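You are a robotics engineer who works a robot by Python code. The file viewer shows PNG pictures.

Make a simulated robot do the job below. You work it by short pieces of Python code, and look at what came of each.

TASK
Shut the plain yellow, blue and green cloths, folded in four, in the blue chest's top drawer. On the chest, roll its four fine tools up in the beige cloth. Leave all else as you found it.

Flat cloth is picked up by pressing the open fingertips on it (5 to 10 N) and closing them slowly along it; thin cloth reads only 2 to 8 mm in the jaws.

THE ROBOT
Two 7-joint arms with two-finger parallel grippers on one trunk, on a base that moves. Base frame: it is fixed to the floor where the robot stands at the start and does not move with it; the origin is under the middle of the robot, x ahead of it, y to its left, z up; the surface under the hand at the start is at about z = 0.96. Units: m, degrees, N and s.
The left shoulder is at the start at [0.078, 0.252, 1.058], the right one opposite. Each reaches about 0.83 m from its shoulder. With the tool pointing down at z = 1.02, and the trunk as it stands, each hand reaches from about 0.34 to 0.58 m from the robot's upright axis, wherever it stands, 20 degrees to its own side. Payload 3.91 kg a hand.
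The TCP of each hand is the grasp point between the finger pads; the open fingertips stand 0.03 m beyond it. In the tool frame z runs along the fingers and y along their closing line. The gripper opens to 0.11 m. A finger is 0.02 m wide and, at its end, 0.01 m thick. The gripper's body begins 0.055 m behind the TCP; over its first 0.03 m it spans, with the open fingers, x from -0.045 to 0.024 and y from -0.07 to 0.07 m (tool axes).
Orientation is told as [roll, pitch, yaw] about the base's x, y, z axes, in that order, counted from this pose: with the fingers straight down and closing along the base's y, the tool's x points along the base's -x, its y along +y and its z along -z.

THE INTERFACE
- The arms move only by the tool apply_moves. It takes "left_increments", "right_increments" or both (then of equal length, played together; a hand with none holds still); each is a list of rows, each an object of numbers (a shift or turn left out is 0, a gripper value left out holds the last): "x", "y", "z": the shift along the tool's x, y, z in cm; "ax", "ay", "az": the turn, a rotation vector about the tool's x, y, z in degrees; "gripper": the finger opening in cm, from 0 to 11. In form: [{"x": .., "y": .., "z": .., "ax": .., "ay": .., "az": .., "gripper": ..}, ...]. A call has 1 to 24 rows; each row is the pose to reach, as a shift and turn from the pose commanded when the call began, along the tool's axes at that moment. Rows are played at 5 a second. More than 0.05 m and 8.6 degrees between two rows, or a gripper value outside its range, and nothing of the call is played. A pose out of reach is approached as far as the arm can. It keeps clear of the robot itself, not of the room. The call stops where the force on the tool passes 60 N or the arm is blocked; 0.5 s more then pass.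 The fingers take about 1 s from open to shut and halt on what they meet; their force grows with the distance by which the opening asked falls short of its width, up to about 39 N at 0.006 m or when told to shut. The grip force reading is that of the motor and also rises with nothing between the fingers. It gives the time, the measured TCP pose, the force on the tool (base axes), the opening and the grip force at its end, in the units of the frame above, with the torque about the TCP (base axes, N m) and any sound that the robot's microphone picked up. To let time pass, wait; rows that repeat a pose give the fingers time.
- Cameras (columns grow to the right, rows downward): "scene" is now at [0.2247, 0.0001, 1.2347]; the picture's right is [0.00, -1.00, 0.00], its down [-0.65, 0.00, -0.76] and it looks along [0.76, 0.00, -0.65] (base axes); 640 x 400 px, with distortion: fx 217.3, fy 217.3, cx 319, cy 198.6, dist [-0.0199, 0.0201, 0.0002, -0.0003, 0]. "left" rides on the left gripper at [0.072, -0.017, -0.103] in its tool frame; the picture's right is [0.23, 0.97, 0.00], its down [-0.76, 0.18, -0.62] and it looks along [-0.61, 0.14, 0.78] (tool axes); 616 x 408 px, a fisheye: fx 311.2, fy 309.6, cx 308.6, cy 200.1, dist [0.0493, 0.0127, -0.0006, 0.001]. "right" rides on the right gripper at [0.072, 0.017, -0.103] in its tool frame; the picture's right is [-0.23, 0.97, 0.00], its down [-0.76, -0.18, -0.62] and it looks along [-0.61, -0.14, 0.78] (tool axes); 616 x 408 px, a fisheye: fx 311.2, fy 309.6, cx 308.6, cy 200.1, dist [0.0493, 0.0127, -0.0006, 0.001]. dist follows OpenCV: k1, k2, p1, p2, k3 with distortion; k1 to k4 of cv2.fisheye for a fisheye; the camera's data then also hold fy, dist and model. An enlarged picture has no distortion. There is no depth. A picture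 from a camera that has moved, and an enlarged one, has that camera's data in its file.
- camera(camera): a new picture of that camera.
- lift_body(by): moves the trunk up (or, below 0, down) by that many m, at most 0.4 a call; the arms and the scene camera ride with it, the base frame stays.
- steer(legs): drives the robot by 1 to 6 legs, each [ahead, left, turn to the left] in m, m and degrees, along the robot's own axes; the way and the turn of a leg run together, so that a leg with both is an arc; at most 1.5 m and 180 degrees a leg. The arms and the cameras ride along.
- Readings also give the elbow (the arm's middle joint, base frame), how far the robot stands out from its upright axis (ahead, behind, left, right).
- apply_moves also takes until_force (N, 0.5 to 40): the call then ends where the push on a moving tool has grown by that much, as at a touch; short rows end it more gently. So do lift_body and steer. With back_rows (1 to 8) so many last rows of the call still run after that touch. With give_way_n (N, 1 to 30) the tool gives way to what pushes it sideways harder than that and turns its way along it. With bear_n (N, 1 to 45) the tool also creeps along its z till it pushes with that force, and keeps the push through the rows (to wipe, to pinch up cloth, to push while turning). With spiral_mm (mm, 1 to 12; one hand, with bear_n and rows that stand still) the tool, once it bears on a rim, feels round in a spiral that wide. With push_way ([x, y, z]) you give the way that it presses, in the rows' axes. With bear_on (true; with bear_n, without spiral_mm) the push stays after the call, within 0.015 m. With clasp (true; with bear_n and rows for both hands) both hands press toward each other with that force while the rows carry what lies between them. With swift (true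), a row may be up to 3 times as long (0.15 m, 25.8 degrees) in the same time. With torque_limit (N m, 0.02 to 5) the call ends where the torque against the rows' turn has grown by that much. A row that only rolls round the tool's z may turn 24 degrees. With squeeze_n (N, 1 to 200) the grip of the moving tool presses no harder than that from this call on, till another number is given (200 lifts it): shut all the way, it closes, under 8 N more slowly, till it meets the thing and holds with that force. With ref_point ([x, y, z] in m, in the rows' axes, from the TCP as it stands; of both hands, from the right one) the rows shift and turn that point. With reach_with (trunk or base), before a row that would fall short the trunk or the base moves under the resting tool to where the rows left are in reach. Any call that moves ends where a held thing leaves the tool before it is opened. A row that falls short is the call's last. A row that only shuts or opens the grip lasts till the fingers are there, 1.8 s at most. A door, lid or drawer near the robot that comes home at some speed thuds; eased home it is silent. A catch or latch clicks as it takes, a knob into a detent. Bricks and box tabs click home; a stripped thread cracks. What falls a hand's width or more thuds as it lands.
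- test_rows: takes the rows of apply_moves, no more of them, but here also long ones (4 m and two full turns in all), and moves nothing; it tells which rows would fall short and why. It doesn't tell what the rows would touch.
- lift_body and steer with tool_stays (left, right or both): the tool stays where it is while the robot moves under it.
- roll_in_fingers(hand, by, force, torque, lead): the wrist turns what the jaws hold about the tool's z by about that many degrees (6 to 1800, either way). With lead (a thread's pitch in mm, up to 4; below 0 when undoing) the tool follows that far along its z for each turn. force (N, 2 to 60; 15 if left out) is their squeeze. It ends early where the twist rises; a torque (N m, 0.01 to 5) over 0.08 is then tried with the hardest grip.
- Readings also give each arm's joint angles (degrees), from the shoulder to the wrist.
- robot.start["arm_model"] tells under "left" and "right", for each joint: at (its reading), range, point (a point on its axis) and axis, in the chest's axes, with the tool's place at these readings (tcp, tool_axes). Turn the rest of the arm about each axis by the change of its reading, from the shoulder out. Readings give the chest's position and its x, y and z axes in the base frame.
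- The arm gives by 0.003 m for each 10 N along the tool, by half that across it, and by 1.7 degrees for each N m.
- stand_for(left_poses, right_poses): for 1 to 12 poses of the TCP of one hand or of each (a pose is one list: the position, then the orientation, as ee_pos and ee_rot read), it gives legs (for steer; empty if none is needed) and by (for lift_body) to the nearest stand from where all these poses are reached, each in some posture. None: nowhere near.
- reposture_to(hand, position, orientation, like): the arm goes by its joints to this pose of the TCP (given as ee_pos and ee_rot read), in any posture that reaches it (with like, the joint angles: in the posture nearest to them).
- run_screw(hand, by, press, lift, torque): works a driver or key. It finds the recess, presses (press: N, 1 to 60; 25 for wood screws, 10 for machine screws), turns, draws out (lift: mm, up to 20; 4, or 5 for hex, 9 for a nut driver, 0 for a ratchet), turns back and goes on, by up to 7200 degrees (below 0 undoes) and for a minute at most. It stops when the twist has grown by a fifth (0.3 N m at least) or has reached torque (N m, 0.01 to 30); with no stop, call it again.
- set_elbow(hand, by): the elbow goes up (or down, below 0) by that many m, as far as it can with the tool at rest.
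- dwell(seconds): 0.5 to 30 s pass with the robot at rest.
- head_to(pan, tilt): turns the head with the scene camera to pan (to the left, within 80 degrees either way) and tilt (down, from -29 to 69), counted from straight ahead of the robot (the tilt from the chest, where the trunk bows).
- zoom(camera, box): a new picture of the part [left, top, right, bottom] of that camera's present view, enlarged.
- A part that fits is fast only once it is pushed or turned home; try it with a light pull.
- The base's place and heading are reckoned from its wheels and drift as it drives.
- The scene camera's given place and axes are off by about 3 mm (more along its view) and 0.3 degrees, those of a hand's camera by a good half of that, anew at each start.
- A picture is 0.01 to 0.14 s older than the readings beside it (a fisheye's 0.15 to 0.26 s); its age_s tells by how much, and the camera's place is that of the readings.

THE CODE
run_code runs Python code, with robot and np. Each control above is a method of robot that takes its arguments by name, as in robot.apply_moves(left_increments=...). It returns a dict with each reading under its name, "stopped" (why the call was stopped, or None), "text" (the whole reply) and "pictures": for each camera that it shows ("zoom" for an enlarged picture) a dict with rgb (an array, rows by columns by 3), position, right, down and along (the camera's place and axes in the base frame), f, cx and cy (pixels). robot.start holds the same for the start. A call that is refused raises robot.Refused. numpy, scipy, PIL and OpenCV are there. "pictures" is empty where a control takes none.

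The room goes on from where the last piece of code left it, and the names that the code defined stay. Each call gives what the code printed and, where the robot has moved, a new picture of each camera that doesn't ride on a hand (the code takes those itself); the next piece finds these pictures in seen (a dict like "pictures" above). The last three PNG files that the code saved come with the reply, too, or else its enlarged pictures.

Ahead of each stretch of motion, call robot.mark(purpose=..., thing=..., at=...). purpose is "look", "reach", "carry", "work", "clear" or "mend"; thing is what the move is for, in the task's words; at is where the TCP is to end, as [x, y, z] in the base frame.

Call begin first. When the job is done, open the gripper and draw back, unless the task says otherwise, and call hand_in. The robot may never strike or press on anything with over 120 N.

Request:
begin()

```text
The code runs in /workdir/runs/start0.
time: 0.0
left_ee_pos: [0.3616, 0.0675, 1.1086]
left_ee_rot: [-0.1, 0.3, 0.2]
left_wrist_force: [0.0, 0.0, 0.0]
left_torque: [0.0, 0.0, 0.0]
left_gripper_width: 0.11
left_grasp_force: 0.0
left_joint angles: [153.6, 25.2, -79.7, 110.1, 125.5, -100.6, 91.3]
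left_elbow: [0.3432, 0.3669, 1.2241]
right_ee_pos: [0.3602, -0.2969, 1.1141]
right_ee_rot: [-0.4, -0.1, 0.3]
right_wrist_force: [0.0, 0.0, 0.0]
right_torque: [0.0, 0.0, 0.0]
right_gripper_width: 0.11
right_grasp_force: 0.0
right_joint angles: [26.2, 129.8, 36.0, 119.0, -43.4, 90.6, -135.7]
right_elbow: [0.1271, -0.4958, 1.2801]
trunk travel left (down, up): [-0.32, 0.194]
robot x, y, heading: [0.0024, 0.003, 0.2]
stands out: [0.43, 0.31, 0.43, 0.58]
chest position: [0.0608, 0.0001, 1.0686]
chest axes: [[0.8432, 0.0, -0.5376], [0.0, 1.0, 0.0], [0.5376, 0.0, 0.8432]]
head pan, tilt: [0.0, 40.4]
at 0 s; pictures: scene
```

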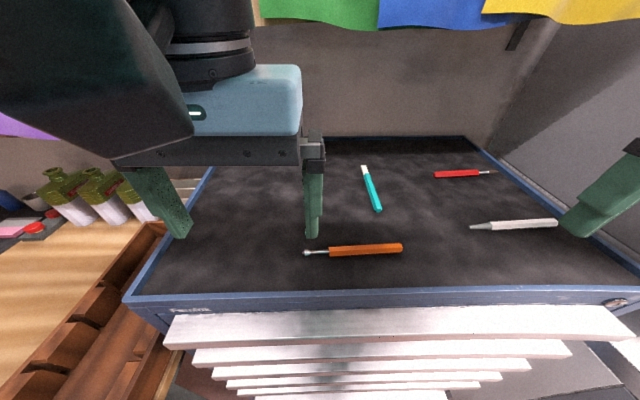

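```python
import numpy as np, cv2, json
from PIL import Image
print({k:(v if k not in('pictures','text') else '...') for k,v in robot.start.items()})
print(robot.start['text'])
for c in ['left','right']:
    r=robot.camera(camera=c)
    p=r['pictures'][c]
    print({k:v for k,v in p.items() if k!='rgb'})
    Image.fromarray(p['rgb']).save(f'{c}.png')
p=robot.start['pictures']['scene']
print({k:v for k,v in p.items() if k!='rgb'})
print([m for m in dir(robot) if not m.startswith('_')])
```

```text
{'stopped': None, 'text': '...', 'time': 0.0, 'left_ee_pos': [0.3616, 0.0675, 1.1086], 'left_ee_rot': [-0.1, 0.3, 0.2], 'left_wrist_force': [0.0, 0.0, 0.0], 'left_torque': [0.0, 0.0, 0.0], 'left_gripper_width': 0.11, 'left_grasp_force': 0.0, 'left_joint angles': [153.6, 25.2, -79.7, 110.1, 125.5, -100.6, 91.3], 'left_elbow': [0.3432, 0.3669, 1.2241], 'right_ee_pos': [0.3602, -0.2969, 1.1141], 'right_ee_rot': [-0.4, -0.1, 0.3], 'right_wrist_force': [0.0, 0.0, 0.0], 'right_torque': [0.0, 0.0, 0.0], 'right_gripper_width': 0.11, 'right_grasp_force': 0.0, 'right_joint angles': [26.2, 129.8, 36.0, 119.0, -43.4, 90.6, -135.7], 'right_elbow': [0.1271, -0.4958, 1.2801], 'trunk travel left (down, up)': [-0.32, 0.194], 'robot x, y, heading': [0.0024, 0.003, 0.2], 'stands out': [0.43, 0.31, 0.43, 0.58], 'chest position': [0.0608, 0.0001, 1.0686], 'chest axes': [[0.8432, 0.0, -0.5376], [0.0, 1.0, 0.0], [0.5376, 0.0, 0.8432]], 'head pan, tilt': [0.0, 40.4], 'pictures': '...', 'arm_model': {'left': {'at': [153.65, 25.16, -79.7, 110.15, 125.53, -100.62, 91.33], 'range': [[-66.0, 170.0], [-23.0, 147.0], [-147.0, 147.0], [2.0, 144.0], [-164.0, 164.0], [-115.0, 115.0], [-172.0, 172.0]], 'point': [[0.02, 0.182, 0.0], [0.02, 0.252, 0.0], [0.0601, 0.2944, 0.081], [0.1545, 0.3668, 0.2835], [0.1548, 0.273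, 0.3255], [0.1309, 0.0677, 0.3563], [0.1602, 0.0677, 0.3097]], 'axis': [[0.0, -1.0, 0.0], [-0.8961, 0.0, 0.4439], [-0.4018, -0.4252, -0.811], [0.9154, -0.1618, -0.3687], [0.1144, 0.9825, -0.1471], [-0.846, 0.0188, -0.5328], [-0.5329, 0.0012, 0.8462]], 'slides': [False, False, False, False, False, False, False], 'tcp': [0.2322, 0.0675, 0.1955], 'tool_axes': [[-0.8462, -0.0043, -0.5329], [-0.003, 1.0, -0.0033], [0.5329, -0.0012, -0.8462]]}, 'right': {'at': [26.21, 129.82, 36.0, 119.01, -43.35, 90.6, -135.75], 'range': [[-66.0, 170.0], [-23.0, 147.0], [-147.0, 147.0], [2.0, 144.0], [-164.0, 164.0], [-115.0, 115.0], [-172.0, 172.0]], 'point': [[0.02, -0.182, 0.0], [0.02, -0.252, 0.0], [-0.0082, -0.3287, 0.0574], [-0.0583, -0.4963, 0.2141], [0.0006, -0.442, 0.2784], [0.1255, -0.2954, 0.3594], [0.1551, -0.2958, 0.3131]], 'axis': [[0.0, -1.0, 0.0], [-0.8972, 0.0, -0.4417], [-0.2828, -0.7681, 0.5745], [-0.8018, 0.518, 0.2979], [0.5975, 0.7017, 0.3881], [-0.5885, 0.7125, -0.3821], [0.5384, -0.0072, -0.8427]], 'slides': [False, False, False, False, False, False, False], 'tcp': [0.2278, -0.2968, 0.1993], 'tool_axes': [[-0.8427, -0.0054, -0.5384], [-0.0006, 1.0, -0.009], [0.5384, -0.0072, -0.8427]]}}}
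time: 0.0
left_ee_pos: [0.3616, 0.0675, 1.1086]
left_ee_rot: [-0.1, 0.3, 0.2]
left_wrist_force: [0.0, 0.0, 0.0]
left_torque: [0.0, 0.0, 0.0]
left_gripper_width: 0.11
left_grasp_force: 0.0
left_joint angles: [153.6, 25.2, -79.7, 110.1, 125.5, -100.6, 91.3]
left_elbow: [0.3432, 0.3669, 1.2241]
right_ee_pos: [0.3602, -0.2969, 1.1141]
right_ee_rot: [-0.4, -0.1, 0.3]
right_wrist_force: [0.0, 0.0, 0.0]
right_torque: [0.0, 0.0, 0.0]
right_gripper_width: 0.11
right_grasp_force: 0.0
right_joint angles: [26.2, 129.8, 36.0, 119.0, -43.4, 90.6, -135.7]
right_elbow: [0.1271, -0.4958, 1.2801]
trunk travel left (down, up): [-0.32, 0.194]
robot x, y, heading: [0.0024, 0.003, 0.2]
stands out: [0.43, 0.31, 0.43, 0.58]
chest position: [0.0608, 0.0001, 1.0686]
chest axes: [[0.8432, 0.0, -0.5376], [0.0, 1.0, 0.0], [0.5376, 0.0, 0.8432]]
head pan, tilt: [0.0, 40.4]
{'position': array([0.2893, 0.0502, 1.2119]), 'right': array([-2.305e-01,  9.730e-01,  6.000e-04]), 'down': array([0.7647, 0.1808, 0.6184]), 'along': array([ 0.6017,  0.143 , -0.7858]), 'f': 311.2, 'cx': 308.6, 'cy': 200.1, 'fy': 309.6, 'dist': array([ 0.0493,  0.0127, -0.0006,  0.001 ]), 'model': 'fisheye', 'age_s': 0.226}
{'position': array([ 0.2868, -0.2794,  1.2169]), 'right': array([ 0.2231,  0.9748, -0.0065]), 'down': array([ 0.7622, -0.1702,  0.6245]), 'along': array([ 0.6076, -0.1443, -0.7809]), 'f': 311.2, 'cx': 308.6, 'cy': 200.1, 'fy': 309.6, 'dist': array([ 0.0493,  0.0127, -0.0006,  0.001 ]), 'model': 'fisheye', 'age_s': 0.184}
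{'position': array([2.2470e-01, 1.0000e-04, 1.2347e+00]), 'right': array([ 0., -1.,  0.]), 'down': array([-0.6483,  0.    , -0.7614]), 'along': array([ 0.7614,  0.    , -0.6483]), 'f': 217.3, 'cx': 319.0, 'cy': 198.6, 'fy': 217.3, 'dist': array([-0.0199,  0.0201,  0.0002, -0.0003,  0.    ]), 'model': 'radial', 'age_s': 0.075}
['Refused', 'start']
at 0 s; pictures: left.png, right.png
```

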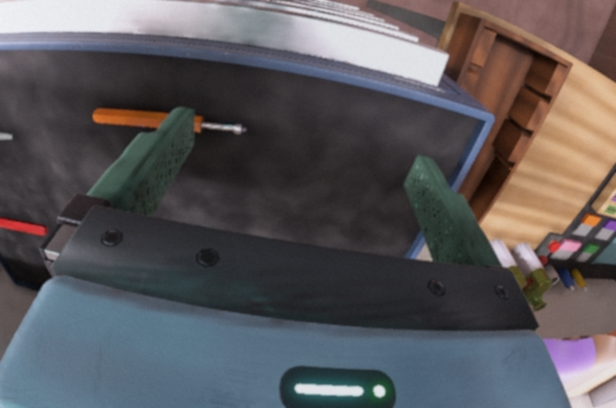

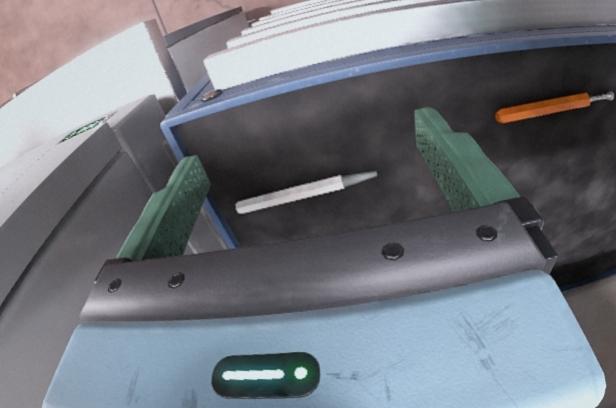

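```python
import pickle
def save(p,name,scale=1):
    im=Image.fromarray(p['rgb'])
    if scale!=1: im=im.resize((int(im.width*scale),int(im.height*scale)),Image.LANCZOS)
    im.save(name+'.png')
PICS={}
def snap(cam,name,scale=1):
    p=robot.camera(camera=cam)['pictures'][cam]
    PICS[name]=p
    save(p,name,scale)
    return p
PICS['s0']=robot.start['pictures']['scene']
robot.mark(purpose='look',thing='the cloths',at=[0.3616,0.0675,1.1086])
r=robot.head_to(pan=0,tilt=0)
print(r['text'])
p=snap('scene','s1',2)
print({k:v for k,v in p.items() if k!='rgb'})
```

```text
time: 1.5
left_ee_pos: [0.3616, 0.0675, 1.1086]
left_ee_rot: [-0.1, 0.3, 0.2]
left_wrist_force: [0.1, 0.0, -0.1]
left_torque: [0.0, 0.01, 0.0]
left_gripper_width: 0.11
left_grasp_force: 0.2
left_joint angles: [153.6, 25.2, -79.7, 110.1, 125.5, -100.6, 91.3]
left_elbow: [0.3432, 0.3669, 1.2241]
right_ee_pos: [0.3602, -0.2969, 1.1141]
right_ee_rot: [-0.4, -0.1, 0.3]
right_wrist_force: [0.1, 0.0, -0.1]
right_torque: [0.0, 0.02, 0.0]
right_gripper_width: 0.11
right_grasp_force: 0.1
right_joint angles: [26.2, 129.8, 36.0, 119.0, -43.4, 90.6, -135.7]
right_elbow: [0.1271, -0.4958, 1.2801]
trunk travel left (down, up): [-0.32, 0.194]
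robot x, y, heading: [0.0024, 0.003, 0.2]
stands out: [0.43, 0.31, 0.43, 0.58]
chest position: [0.0608, 0.0001, 1.0686]
chest axes: [[0.8432, 0.0, -0.5376], [0.0, 1.0, 0.0], [0.5376, 0.0, 0.8432]]
head pan, tilt: [0.0, 0.1]
{'position': array([2.3000e-01, 1.0000e-04, 1.2989e+00]), 'right': array([ 0., -1.,  0.]), 'down': array([-0.001,  0.   , -1.   ]), 'along': array([ 1.   ,  0.   , -0.001]), 'f': 217.3, 'cx': 319.0, 'cy': 198.6, 'fy': 217.3, 'dist': array([-0.0199,  0.0201,  0.0002, -0.0003,  0.    ]), 'model': 'radial', 'age_s': 0.085}
at 1 s; pictures: scene, s1.png
```

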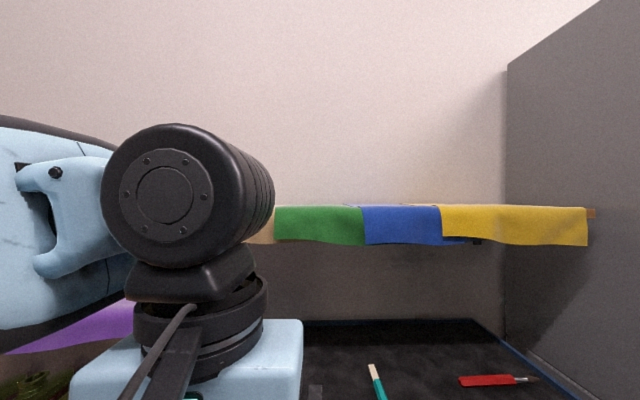

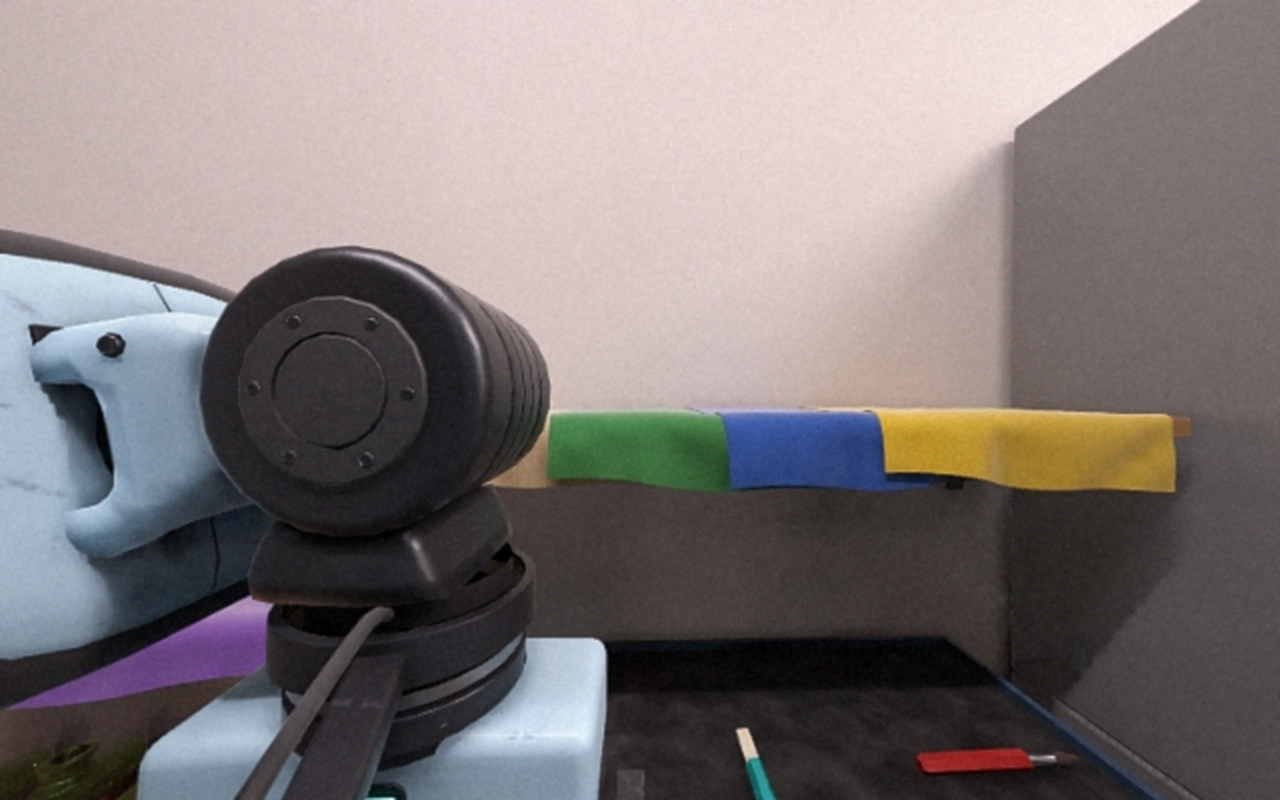

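```python
robot.mark(purpose='look',thing='the cloths on the shelf',at=[0.3616,0.0675,1.30])
r=robot.lift_body(by=0.19)
print(r['text'])
r=robot.head_to(pan=0,tilt=25)
p=snap('scene','s2',2)
print({k:v for k,v in p.items() if k!='rgb'})
snap('left','l2');snap('right','r2')
```

```text
time: 4.4
left_ee_pos: [0.3635, 0.0678, 1.2966]
left_ee_rot: [0.0, 0.6, 0.2]
left_wrist_force: [0.0, 0.3, 0.2]
left_torque: [-0.04, 0.02, 0.03]
left_gripper_width: 0.11
left_grasp_force: 0.1
left_joint angles: [115.8, 21.2, -71.4, 98.5, 112.3, -111.3, 84.6]
left_elbow: [0.3082, 0.3458, 1.365]
right_ee_pos: [0.3625, -0.2966, 1.3019]
right_ee_rot: [-0.4, 0.2, 0.4]
right_wrist_force: [-1.0, -0.2, 0.2]
right_torque: [0.04, -0.14, 0.0]
right_gripper_width: 0.11
right_grasp_force: 0.0
right_joint angles: [-10.9, 135.6, 38.0, 107.2, -46.4, 87.4, -141.5]
right_elbow: [0.109, -0.4722, 1.4871]
trunk travel left (down, up): [-0.51, 0.004]
robot x, y, heading: [0.0025, 0.003, 0.2]
stands out: [0.41, 0.28, 0.42, 0.55]
chest position: [-0.0129, -0.0001, 1.2603]
chest axes: [[0.9906, 0.0001, -0.1368], [-0.0001, 1.0, 0.0], [0.1368, 0.0, 0.9906]]
head pan, tilt: [0.0, 0.1]
{'position': array([1.0550e-01, 1.0000e-04, 1.4737e+00]), 'right': array([ 0., -1.,  0.]), 'down': array([-0.4231,  0.    , -0.9061]), 'along': array([ 0.9061,  0.    , -0.4231]), 'f': 217.3, 'cx': 319.0, 'cy': 198.6, 'fy': 217.3, 'dist': array([-0.0199,  0.0201,  0.0002, -0.0003,  0.    ]), 'model': 'radial', 'age_s': 0.094}
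at 6 s; pictures: scene, s2.png, l2.png, r2.png
```

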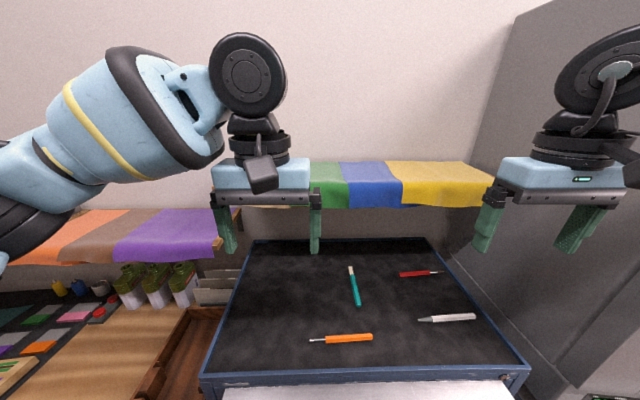

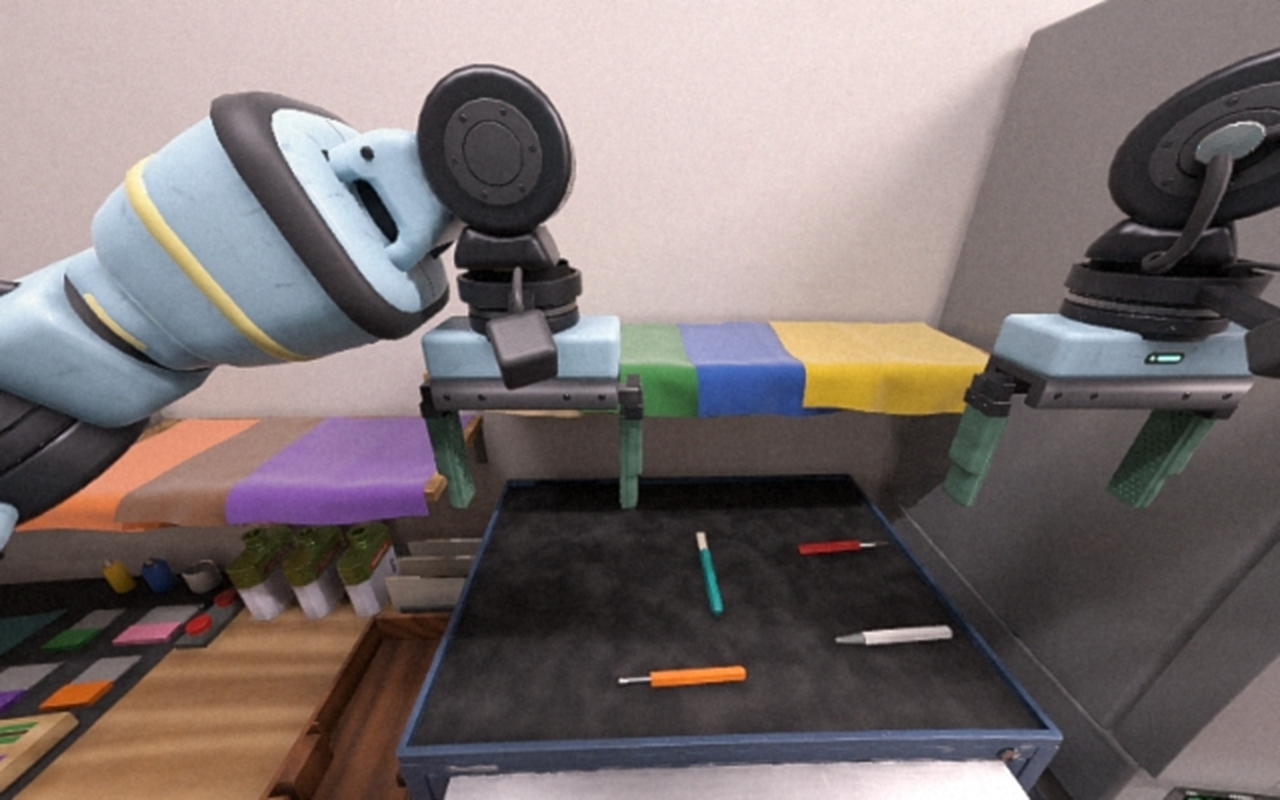

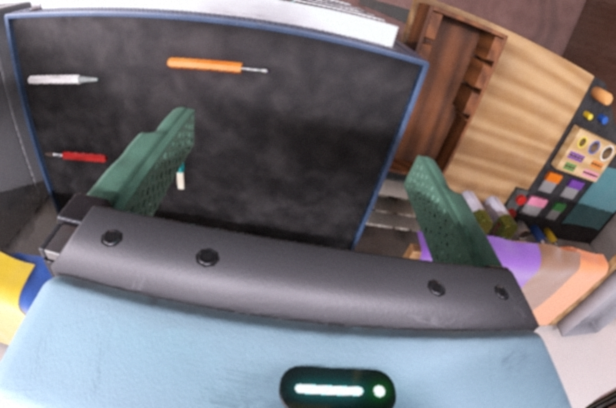

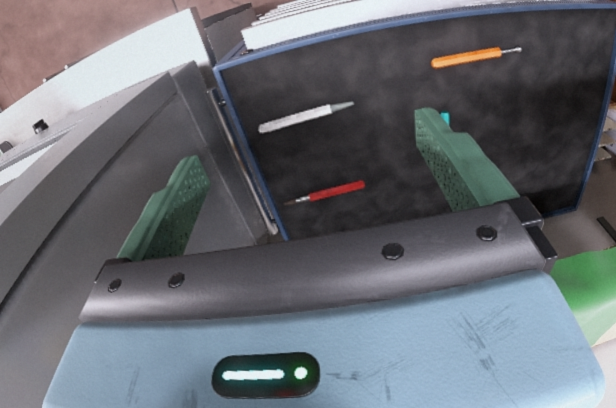

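```python
from scipy.spatial.transform import Rotation as Rot
def ray(p,u,v):
    fx=p['f'];fy=p.get('fy',fx)
    K=np.array([[fx,0,p['cx']],[0,fy,p['cy']],[0,0,1.]])
    pt=np.array([[[u,v]]],float)
    if p.get('model')=='fisheye':
        xd=(u-p['cx'])/fx; yd=(v-p['cy'])/fy
        td=np.hypot(xd,yd); k=p['dist']; t=td
        for _ in range(20):
            f=t*(1+k[0]*t**2+k[1]*t**4+k[2]*t**6+k[3]*t**8)-td
            df=1+3*k[0]*t**2+5*k[1]*t**4+7*k[2]*t**6+9*k[3]*t**8
            t-=f/df
        s=np.sin(t)/td if td>1e-9 else 1
        c=np.array([xd*s,yd*s,np.cos(t)])
    elif p.get('dist') is not None and p.get('model')=='radial':
        n=cv2.undistortPointsIter(pt,K,np.array(p['dist']),None,None,(cv2.TERM_CRITERIA_COUNT|cv2.TERM_CRITERIA_EPS,50,1e-9))[0,0]
        c=np.array([n[0],n[1],1.])
    else:
        c=np.array([(u-p['cx'])/fx,(v-p['cy'])/fy,1.])
    d=c[0]*np.array(p['right'])+c[1]*np.array(p['down'])+c[2]*np.array(p['along'])
    return np.array(p['position']),d/np.linalg.norm(d)
def onz(p,u,v,z):
    o,d=ray(p,u,v); return o+d*(z-o[2])/d[2]
def onx(p,u,v,x):
    o,d=ray(p,u,v); return o+d*(x-o[0])/d[0]
def proj(p,P):
    P=np.atleast_2d(np.array(P,float))-np.array(p['position'])
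    c=np.stack([P@np.array(p['right']),P@np.array(p['down']),P@np.array(p['along'])],1)
    fx=p['f'];fy=p.get('fy',fx)
    if p.get('model')=='fisheye':
        r=np.hypot(c[:,0],c[:,1]); t=np.arctan2(r,c[:,2]);k=p['dist']
        td=t*(1+k[0]*t**2+k[1]*t**4+k[2]*t**6+k[3]*t**8)
        x=c[:,0]/np.maximum(r,1e-9)*td;y=c[:,1]/np.maximum(r,1e-9)*td
    else:
        x=c[:,0]/c[:,2];y=c[:,1]/c[:,2]
        if p.get('model')=='radial':
            k1,k2,p1,p2,k3=p['dist'];r2=x*x+y*y;f=1+k1*r2+k2*r2**2+k3*r2**3
            x,y=x*f+2*p1*x*y+p2*(r2+2*x*x),y*f+p1*(r2+2*y*y)+2*p2*x*y
    return np.stack([x*fx+p['cx'],y*fy+p['cy']],1)
def tri(*obs):
    A=np.zeros((3,3));b=np.zeros(3);rs=[]
    for p,u,v in obs:
        o,d=ray(p,u,v);M=np.eye(3)-np.outer(d,d);A+=M;b+=M@o;rs.append((o,M))
    X=np.linalg.solve(A,b)
    return X,[round(float(np.linalg.norm(M@(X-o))),4) for o,M in rs]
np.set_printoptions(precision=4,suppress=True)
def zoom(cam,box,name):
    p=robot.zoom(camera=cam,box=box)['pictures']['zoom'];PICS[name]=p;save(p,name);return p
z=zoom('scene',[290,140,510,230],'z1')
print({k:v for k,v in z.items() if k!='rgb'},z['rgb'].shape)
robot.mark(purpose='look',thing='the room beside the chest',at=[0.3635,0.0678,1.2966])
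robot.head_to(pan=55,tilt=35); snap('scene','s3',2)
robot.head_to(pan=-50,tilt=40); snap('scene','s4',2)
```

```text
{'position': array([0.1055, 0.0001, 1.4737]), 'right': array([ 0., -1.,  0.]), 'down': array([-0.4231,  0.    , -0.9061]), 'along': array([ 0.9061,  0.    , -0.4231]), 'f': 629.9, 'cx': 84.0, 'cy': 238.0, 'age_s': 0.094} (397, 640, 3)
at 10 s; pictures: scene, z1.png, s3.png, s4.png
```

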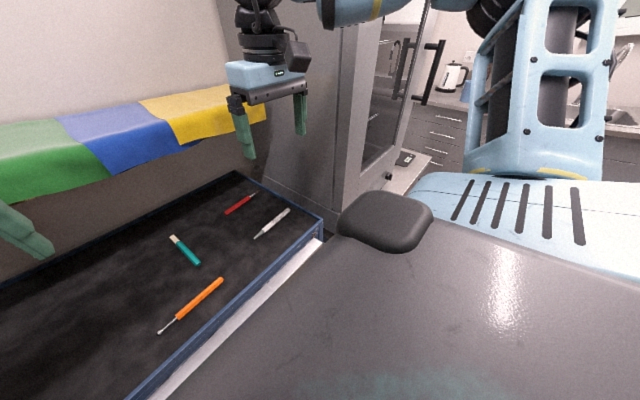

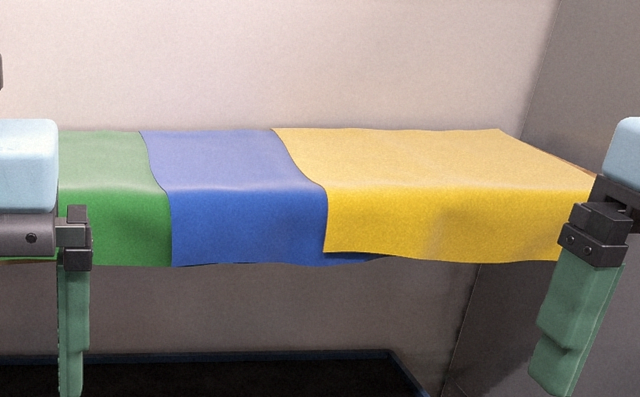

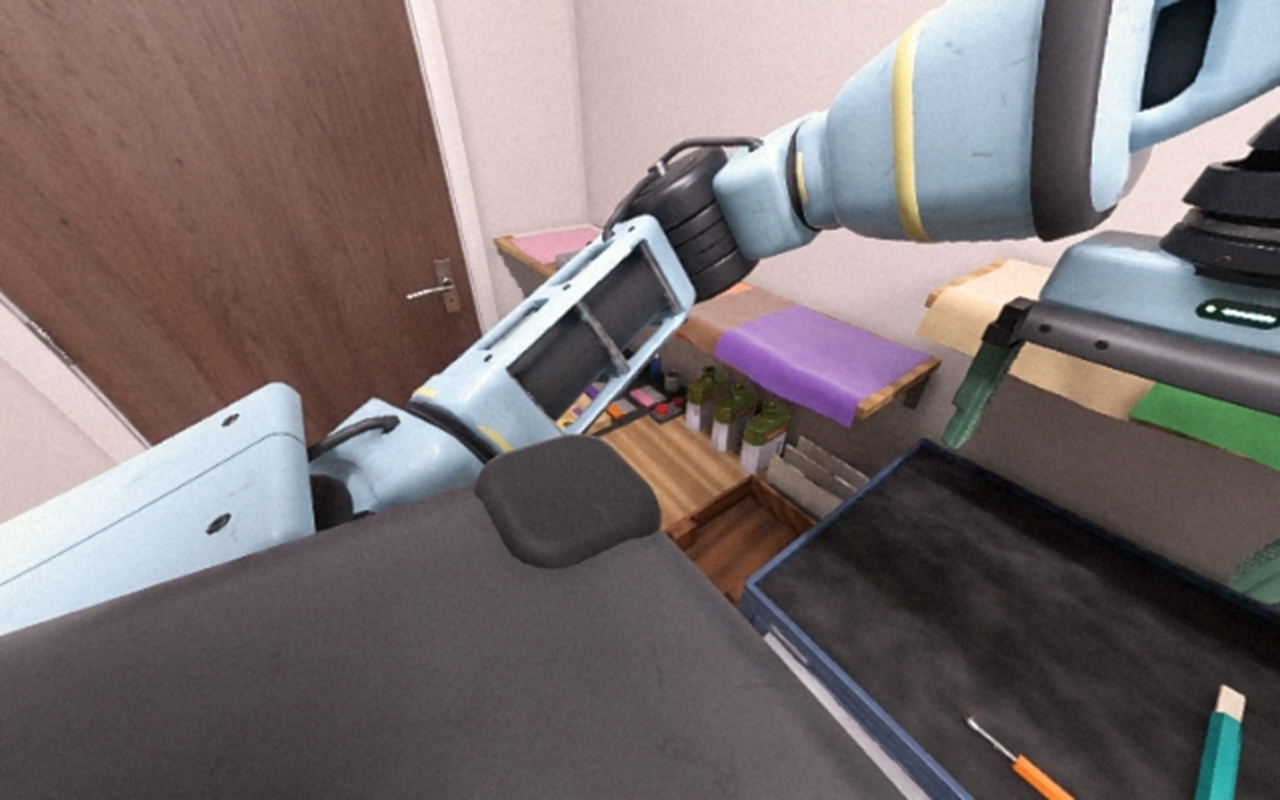

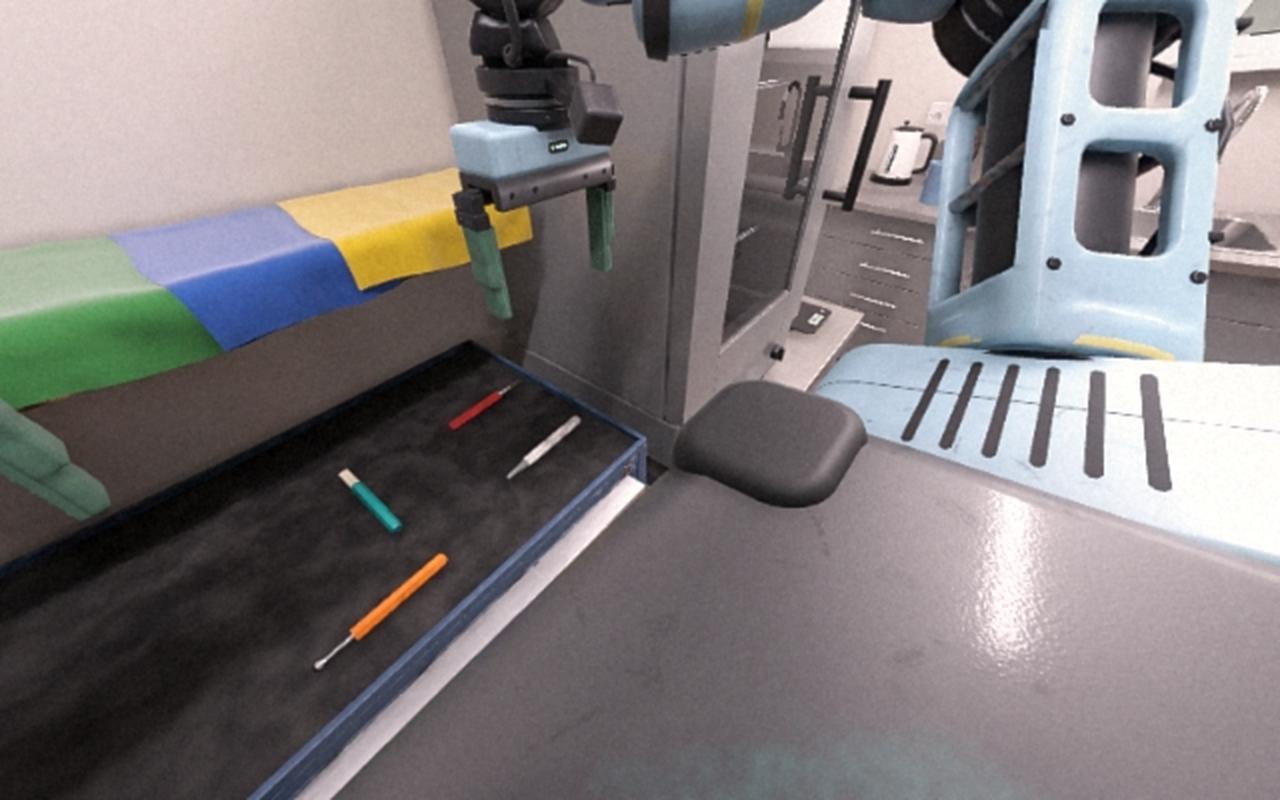

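```python
P=PICS
def T(*o):
    obs=[]
    for n,u,v,s in o: obs.append((P[n],(u+0.5)/s-0.5,(v+0.5)/s-0.5))
    return tri(*obs)
print('chest FL',T(('s0',122,297,1),('s2',401,752,2),('s3',747,585,2),('l2',428,63,1)))
print('chest FR',T(('s2',1060,735,2),('s4',646,438,2),('r2',214,67,1)))
print('chest BR',T(('s0',467,136,1),('s2',851,476,2),('s1',946,638,2),('s4',470,340,2)))
print('chest BL',T(('s2',507,481,2),('s3',922,439,2)))
print('yel bl',T(('s1',885,471,2),('s2',804,405,2),('s4',360,289,2),('s0',482,13,1)))
print('yel br',T(('s1',1175,491,2),('s4',532,238,2)))
print('blue bl',T(('s1',731,489,2),('s2',697,416,2),('s4',224,350,2),('s0',377,28,1)))
print('green bl',T(('s1',548,479,2),('s3',1130,416,2),('s0',262,17,1)))
print('yel back l',T(('s2',770,321,2),('s4',275,203,2),('s1',800,407,2)))
print('blue back l',T(('s2',678,324,2),('s4',108,237,2),('s1',686,407,2)))
print('yel front top l',T(('s2',804,364,2),('s4',330,240,2),('s1',878,413,2)))
print('orange end',T(('s0',402,247,1),('s2',746,673,2),('s4',445,557,2)))
print('orange tip',T(('s0',303,252,1),('s2',619,681,2),('s4',317,667,2)))
print('white end',T(('s0',557,222,1),('s2',951,632,2),('s4',578,419,2)))
print('white tip',T(('s0',469,227,1),('s2',836,640,2),('s4',508,478,2)))
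print('red end',T(('s0',434,175,1),('s2',799,549,2),('s4',452,427,2)))
print('red tip',T(('s0',496,172,1),('s2',886,544,2),('s4',522,380,2)))
print('teal end',T(('s0',379,211,1),('s2',717,613,2),('s4',398,528,2)))
print('teal tip',T(('s0',363,165,1),('s2',700,532,2),('s4',342,471,2)))
```

```text
chest FL (array([0.3429, 0.2358, 0.9762]), [0.0035, 0.0034, 0.0054, 0.0037])
chest FR (array([ 0.3635, -0.4334,  0.9725]), [0.0054, 0.0018, 0.0039])
chest BR (array([ 0.8197, -0.4236,  0.9688]), [0.0046, 0.001, 0.0041, 0.0006])
chest BL (array([0.8601, 0.2771, 0.9261]), [0.0012, 0.0012])
yel bl (array([ 0.5934, -0.2081,  1.235 ]), [0.0021, 0.0011, 0.0016, 0.0015])
yel br (array([ 0.608 , -0.4607,  1.2178]), [0.0011, 0.0011])
blue bl (array([ 0.5902, -0.076 ,  1.2216]), [0.0013, 0.0026, 0.0013, 0.0011])
green bl (array([0.5788, 0.0732, 1.2319]), [0.0013, 0.0025, 0.0017])
yel back l (array([ 0.8061, -0.216 ,  1.2851]), [0.0011, 0.002, 0.0016])
blue back l (array([ 0.7844, -0.0625,  1.2855]), [0.0014, 0.0027, 0.0022])
yel front top l (array([ 0.6033, -0.2044,  1.2862]), [0.0019, 0.0006, 0.0021])
orange end (array([ 0.432 , -0.1283,  0.9593]), [0.0005, 0.0011, 0.0011])
orange tip (array([0.4392, 0.0248, 0.9353]), [0.0019, 0.0009, 0.001])
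white end (array([ 0.4812, -0.4025,  0.9653]), [0.0009, 0.0017, 0.0008])
white tip (array([ 0.4729, -0.2535,  0.9604]), [0.0009, 0.0022, 0.0015])
red end (array([ 0.6364, -0.2622,  0.9546]), [0.0009, 0.0024, 0.0018])
red tip (array([ 0.6523, -0.4158,  0.9513]), [0.0014, 0.0051, 0.0044])
teal end (array([ 0.5186, -0.1105,  0.9545]), [0.0015, 0.0028, 0.0013])
teal tip (array([ 0.6728, -0.105 ,  0.9583]), [0.0006, 0.0013, 0.0012])
at 10 s; pictures: none, as the robot has not moved
```

```python
import time
zoom('scene',[0,70,290,220],'z2')
robot.mark(purpose='look',thing="the chest's top drawer",at=[0.3635,0.0678,1.2966])
r=robot.head_to(pan=0,tilt=48); snap('scene','s5',2)
zoom('scene',[170,230,350,340],'z3')
```

```text
at 11 s; pictures: scene, z2.png, s5.png, z3.png
```

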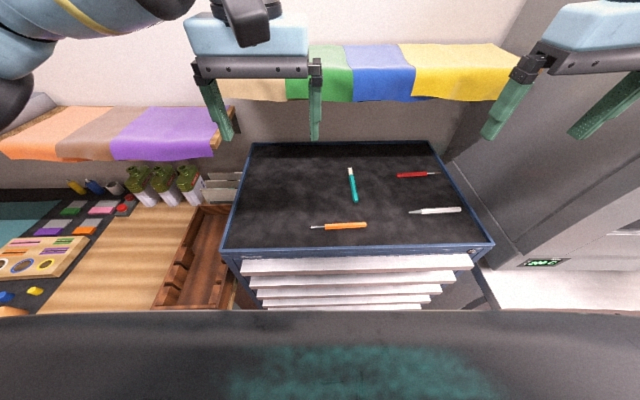

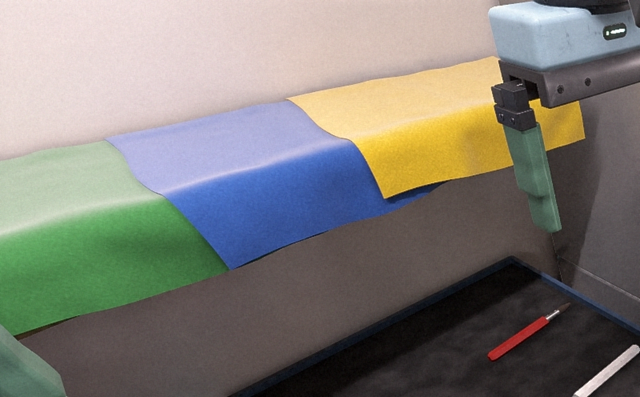

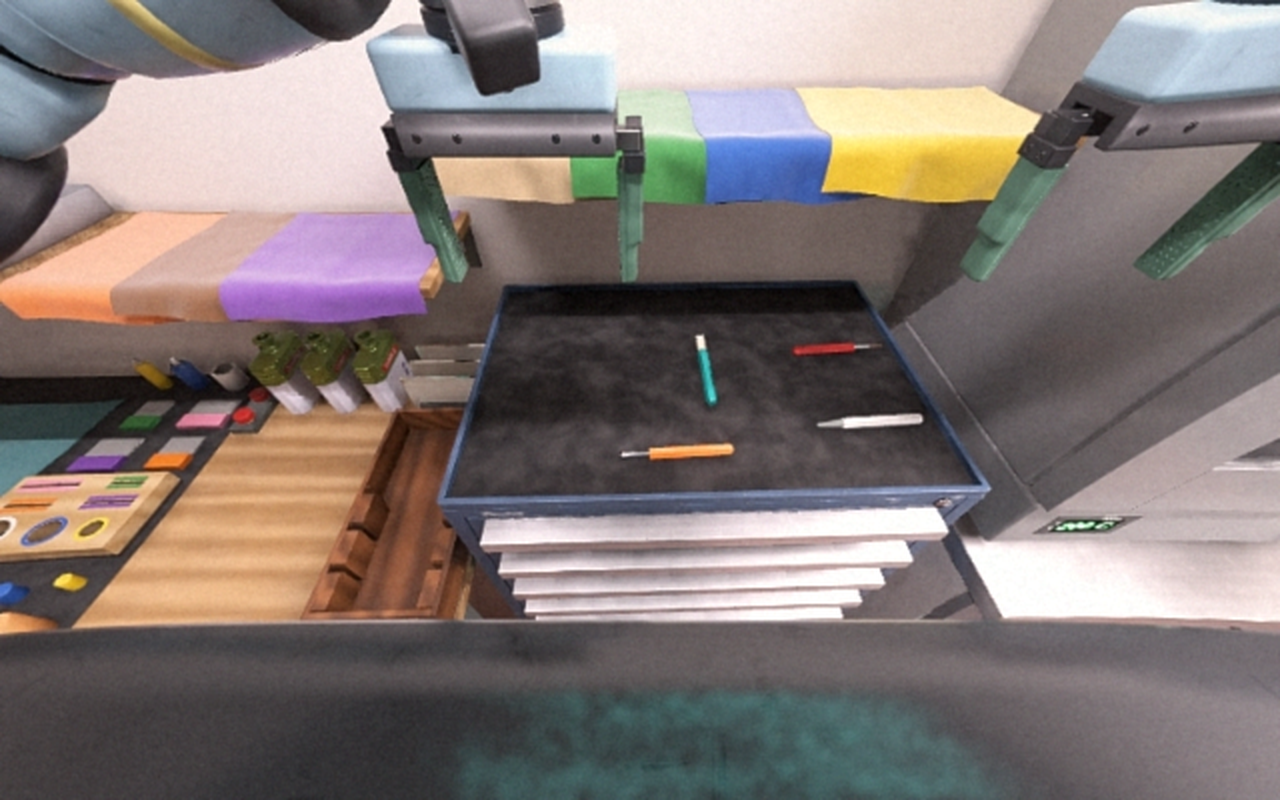

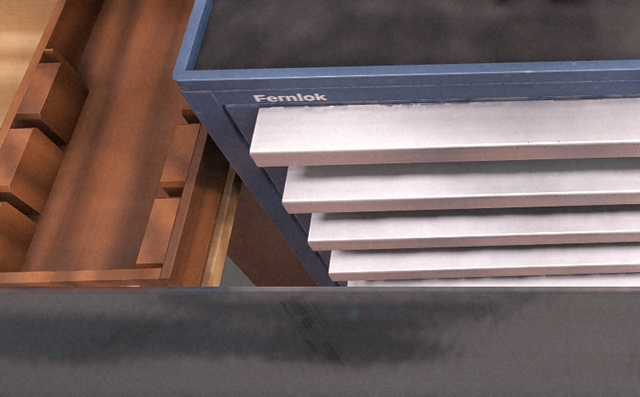

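```python
print('handle top front L',T(('s0',163,344,1),('s5',480,543,2),('z3',250,154,1)))
print('handle bot front L',T(('s0',166,349,1),('s5',484,552,2),('z3',255,166,1)))
print('handle top back L',T(('s0',175,315,1),('s5',486,519,2),('s2',450,776,2)))
print('handle top front R',T(('s0',637,336,1),('s5',948,532,2)))
print('handle top back R',T(('s0',602,305,1),('s5',938,507,2),('s2',1000,761,2)))
print('handle2 top front L',T(('s0',192,363,1),('s5',498,571,2)))
print('chest BL',T(('s2',507,481,2),('s5',504,286,2),('l2',357,249,1)))
for nm,u,v in [('FL',440,499),('FR',991,488),('BR',857,282),('BL',504,286)]:
    print(nm,onz(P['s5'],u/2,v/2,0.968))
print('cab top back',T(('s1',1015,128,2),('s2',1030,35,2)))
print('cab bottom corner',T(('s2',1155,778,2),('s5',987,540,2)))
print('cab seam corner',T(('s2',1110,728,2),('s5',1040,506,2),('s4',665,420,2)))
print('shelf R end',onx(P['s1'],1190/2,420/2,0.61),onx(P['s1'],1190/2,436/2,0.61))
print('shelf L',T(('s3',926,303,2),('s2',425,378,2)), onz(P['s3'],926/2,300/2,1.282),onz(P['s3'],1000/2,260/2,1.282))
print('beige bl',onx(P['s3'],918/2,328/2,0.585))
print('bracket',T(('s0',505,50,1),('s1',955,487,2)))

AM=robot.start['arm_model']
def fk_chest(h,q):
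    m=AM[h];R=np.eye(3);t=np.zeros(3);pts=[];axs=[]
    for i in range(7):
        p0=np.array(m['point'][i]);a=np.array(m['axis'][i]);a=a/np.linalg.norm(a)
        pts.append(R@p0+t);axs.append(R@a)
        Ri=Rot.from_rotvec(a*np.radians(q[i]-m['at'][i])).as_matrix()
        t=R@(p0-Ri@p0)+t;R=R@Ri
    return R@np.array(m['tcp'])+t,R@np.array(m['tool_axes']).T,np.array(pts),np.array(axs)
S=r
def fk(h,q,st=None):
    st=st or S
    C=np.array(st['chest axes']).T;c=np.array(st['chest position'])
    p,R,pts,axs=fk_chest(h,q)
    return C@p+c,C@R,pts@C.T+c,axs@C.T
R0=np.diag([-1.,1,-1])
def rpy2R(r): return Rot.from_euler('xyz',r,degrees=True).as_matrix()@R0
def R2rpy(R): return Rot.from_matrix(R@R0.T).as_euler('xyz',degrees=True)
for h in ['left','right']:
    p,R,pts,axs=fk(h,S[h+'_joint angles'])
    print(h,p,R2rpy(R),S[h+'_ee_pos'],S[h+'_ee_rot']);print(pts)
```

```text
handle top front L (array([0.3138, 0.1936, 0.9242]), [0.0014, 0.0024, 0.001])
handle bot front L (array([0.3095, 0.1917, 0.9135]), [0.0009, 0.0003, 0.0007])
handle top back L (array([0.3472, 0.1953, 0.9253]), [0.0016, 0.0005, 0.0017])
handle top front R (array([ 0.3287, -0.384 ,  0.9286]), [0.0001, 0.0001])
handle top back R (array([ 0.3638, -0.3861,  0.9269]), [0.0008, 0.0022, 0.0022])
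handle2 top front L (array([0.3153, 0.1945, 0.8303]), [0.0016, 0.0016])
chest BL (array([0.5471, 0.1664, 1.1457]), [0.0072, 0.0071, 0.0055])
FL [0.3514 0.2397 0.968 ]
FR [ 0.3672 -0.4349  0.968 ]
BR [ 0.8174 -0.4219  0.968 ]
BL [0.8022 0.2561 0.968 ]
cab top back (array([ 0.8042, -0.4956,  1.6537]), [0.0003, 0.0003])
cab bottom corner (array([-0.0031,  0.2019,  1.6815]), [0.0111, 0.0111])
cab seam corner (array([ 0.3535, -0.4698,  0.9855]), [0.014, 0.0167, 0.0042])
shelf R end [ 0.61   -0.4746  1.279 ] [ 0.61   -0.4745  1.2653]
shelf L (array([0.6222, 0.2749, 1.2576]), [0.0028, 0.0028]) [0.5545 0.2503 1.282 ] [0.7664 0.2629 1.282 ]
beige bl [0.585  0.2581 1.2383]
bracket (array([ 0.8694, -0.4625,  1.1659]), [0.0046, 0.0046])
left [0.3616 0.0675 1.2983] [-0.0434  0.2561  0.1933] [0.3617, 0.0677, 1.2985] [0.0, 0.3, 0.2]
[[0.0056 0.182  1.2574]
 [0.0056 0.252  1.2574]
 [0.094  0.2881 1.2865]
 [0.3071 0.3459 1.3666]
 [0.3433 0.2614 1.4127]
 [0.3624 0.0676 1.4884]
 [0.3621 0.0676 1.4333]]
right [ 0.3604 -0.2961  1.304 ] [-0.3032 -0.1767  0.4133] [0.3604, -0.2962, 1.3039] [-0.4, -0.2, 0.4]
[[ 0.0056 -0.182   1.2574]
 [ 0.0056 -0.252   1.2574]
 [ 0.0281 -0.322   1.325 ]
 [ 0.107  -0.472   1.4875]
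 [ 0.1976 -0.4264  1.5038]
 [ 0.3598 -0.2951  1.494 ]
 [ 0.36   -0.2953  1.4391]]
at 11 s; pictures: none, as the robot has not moved
```

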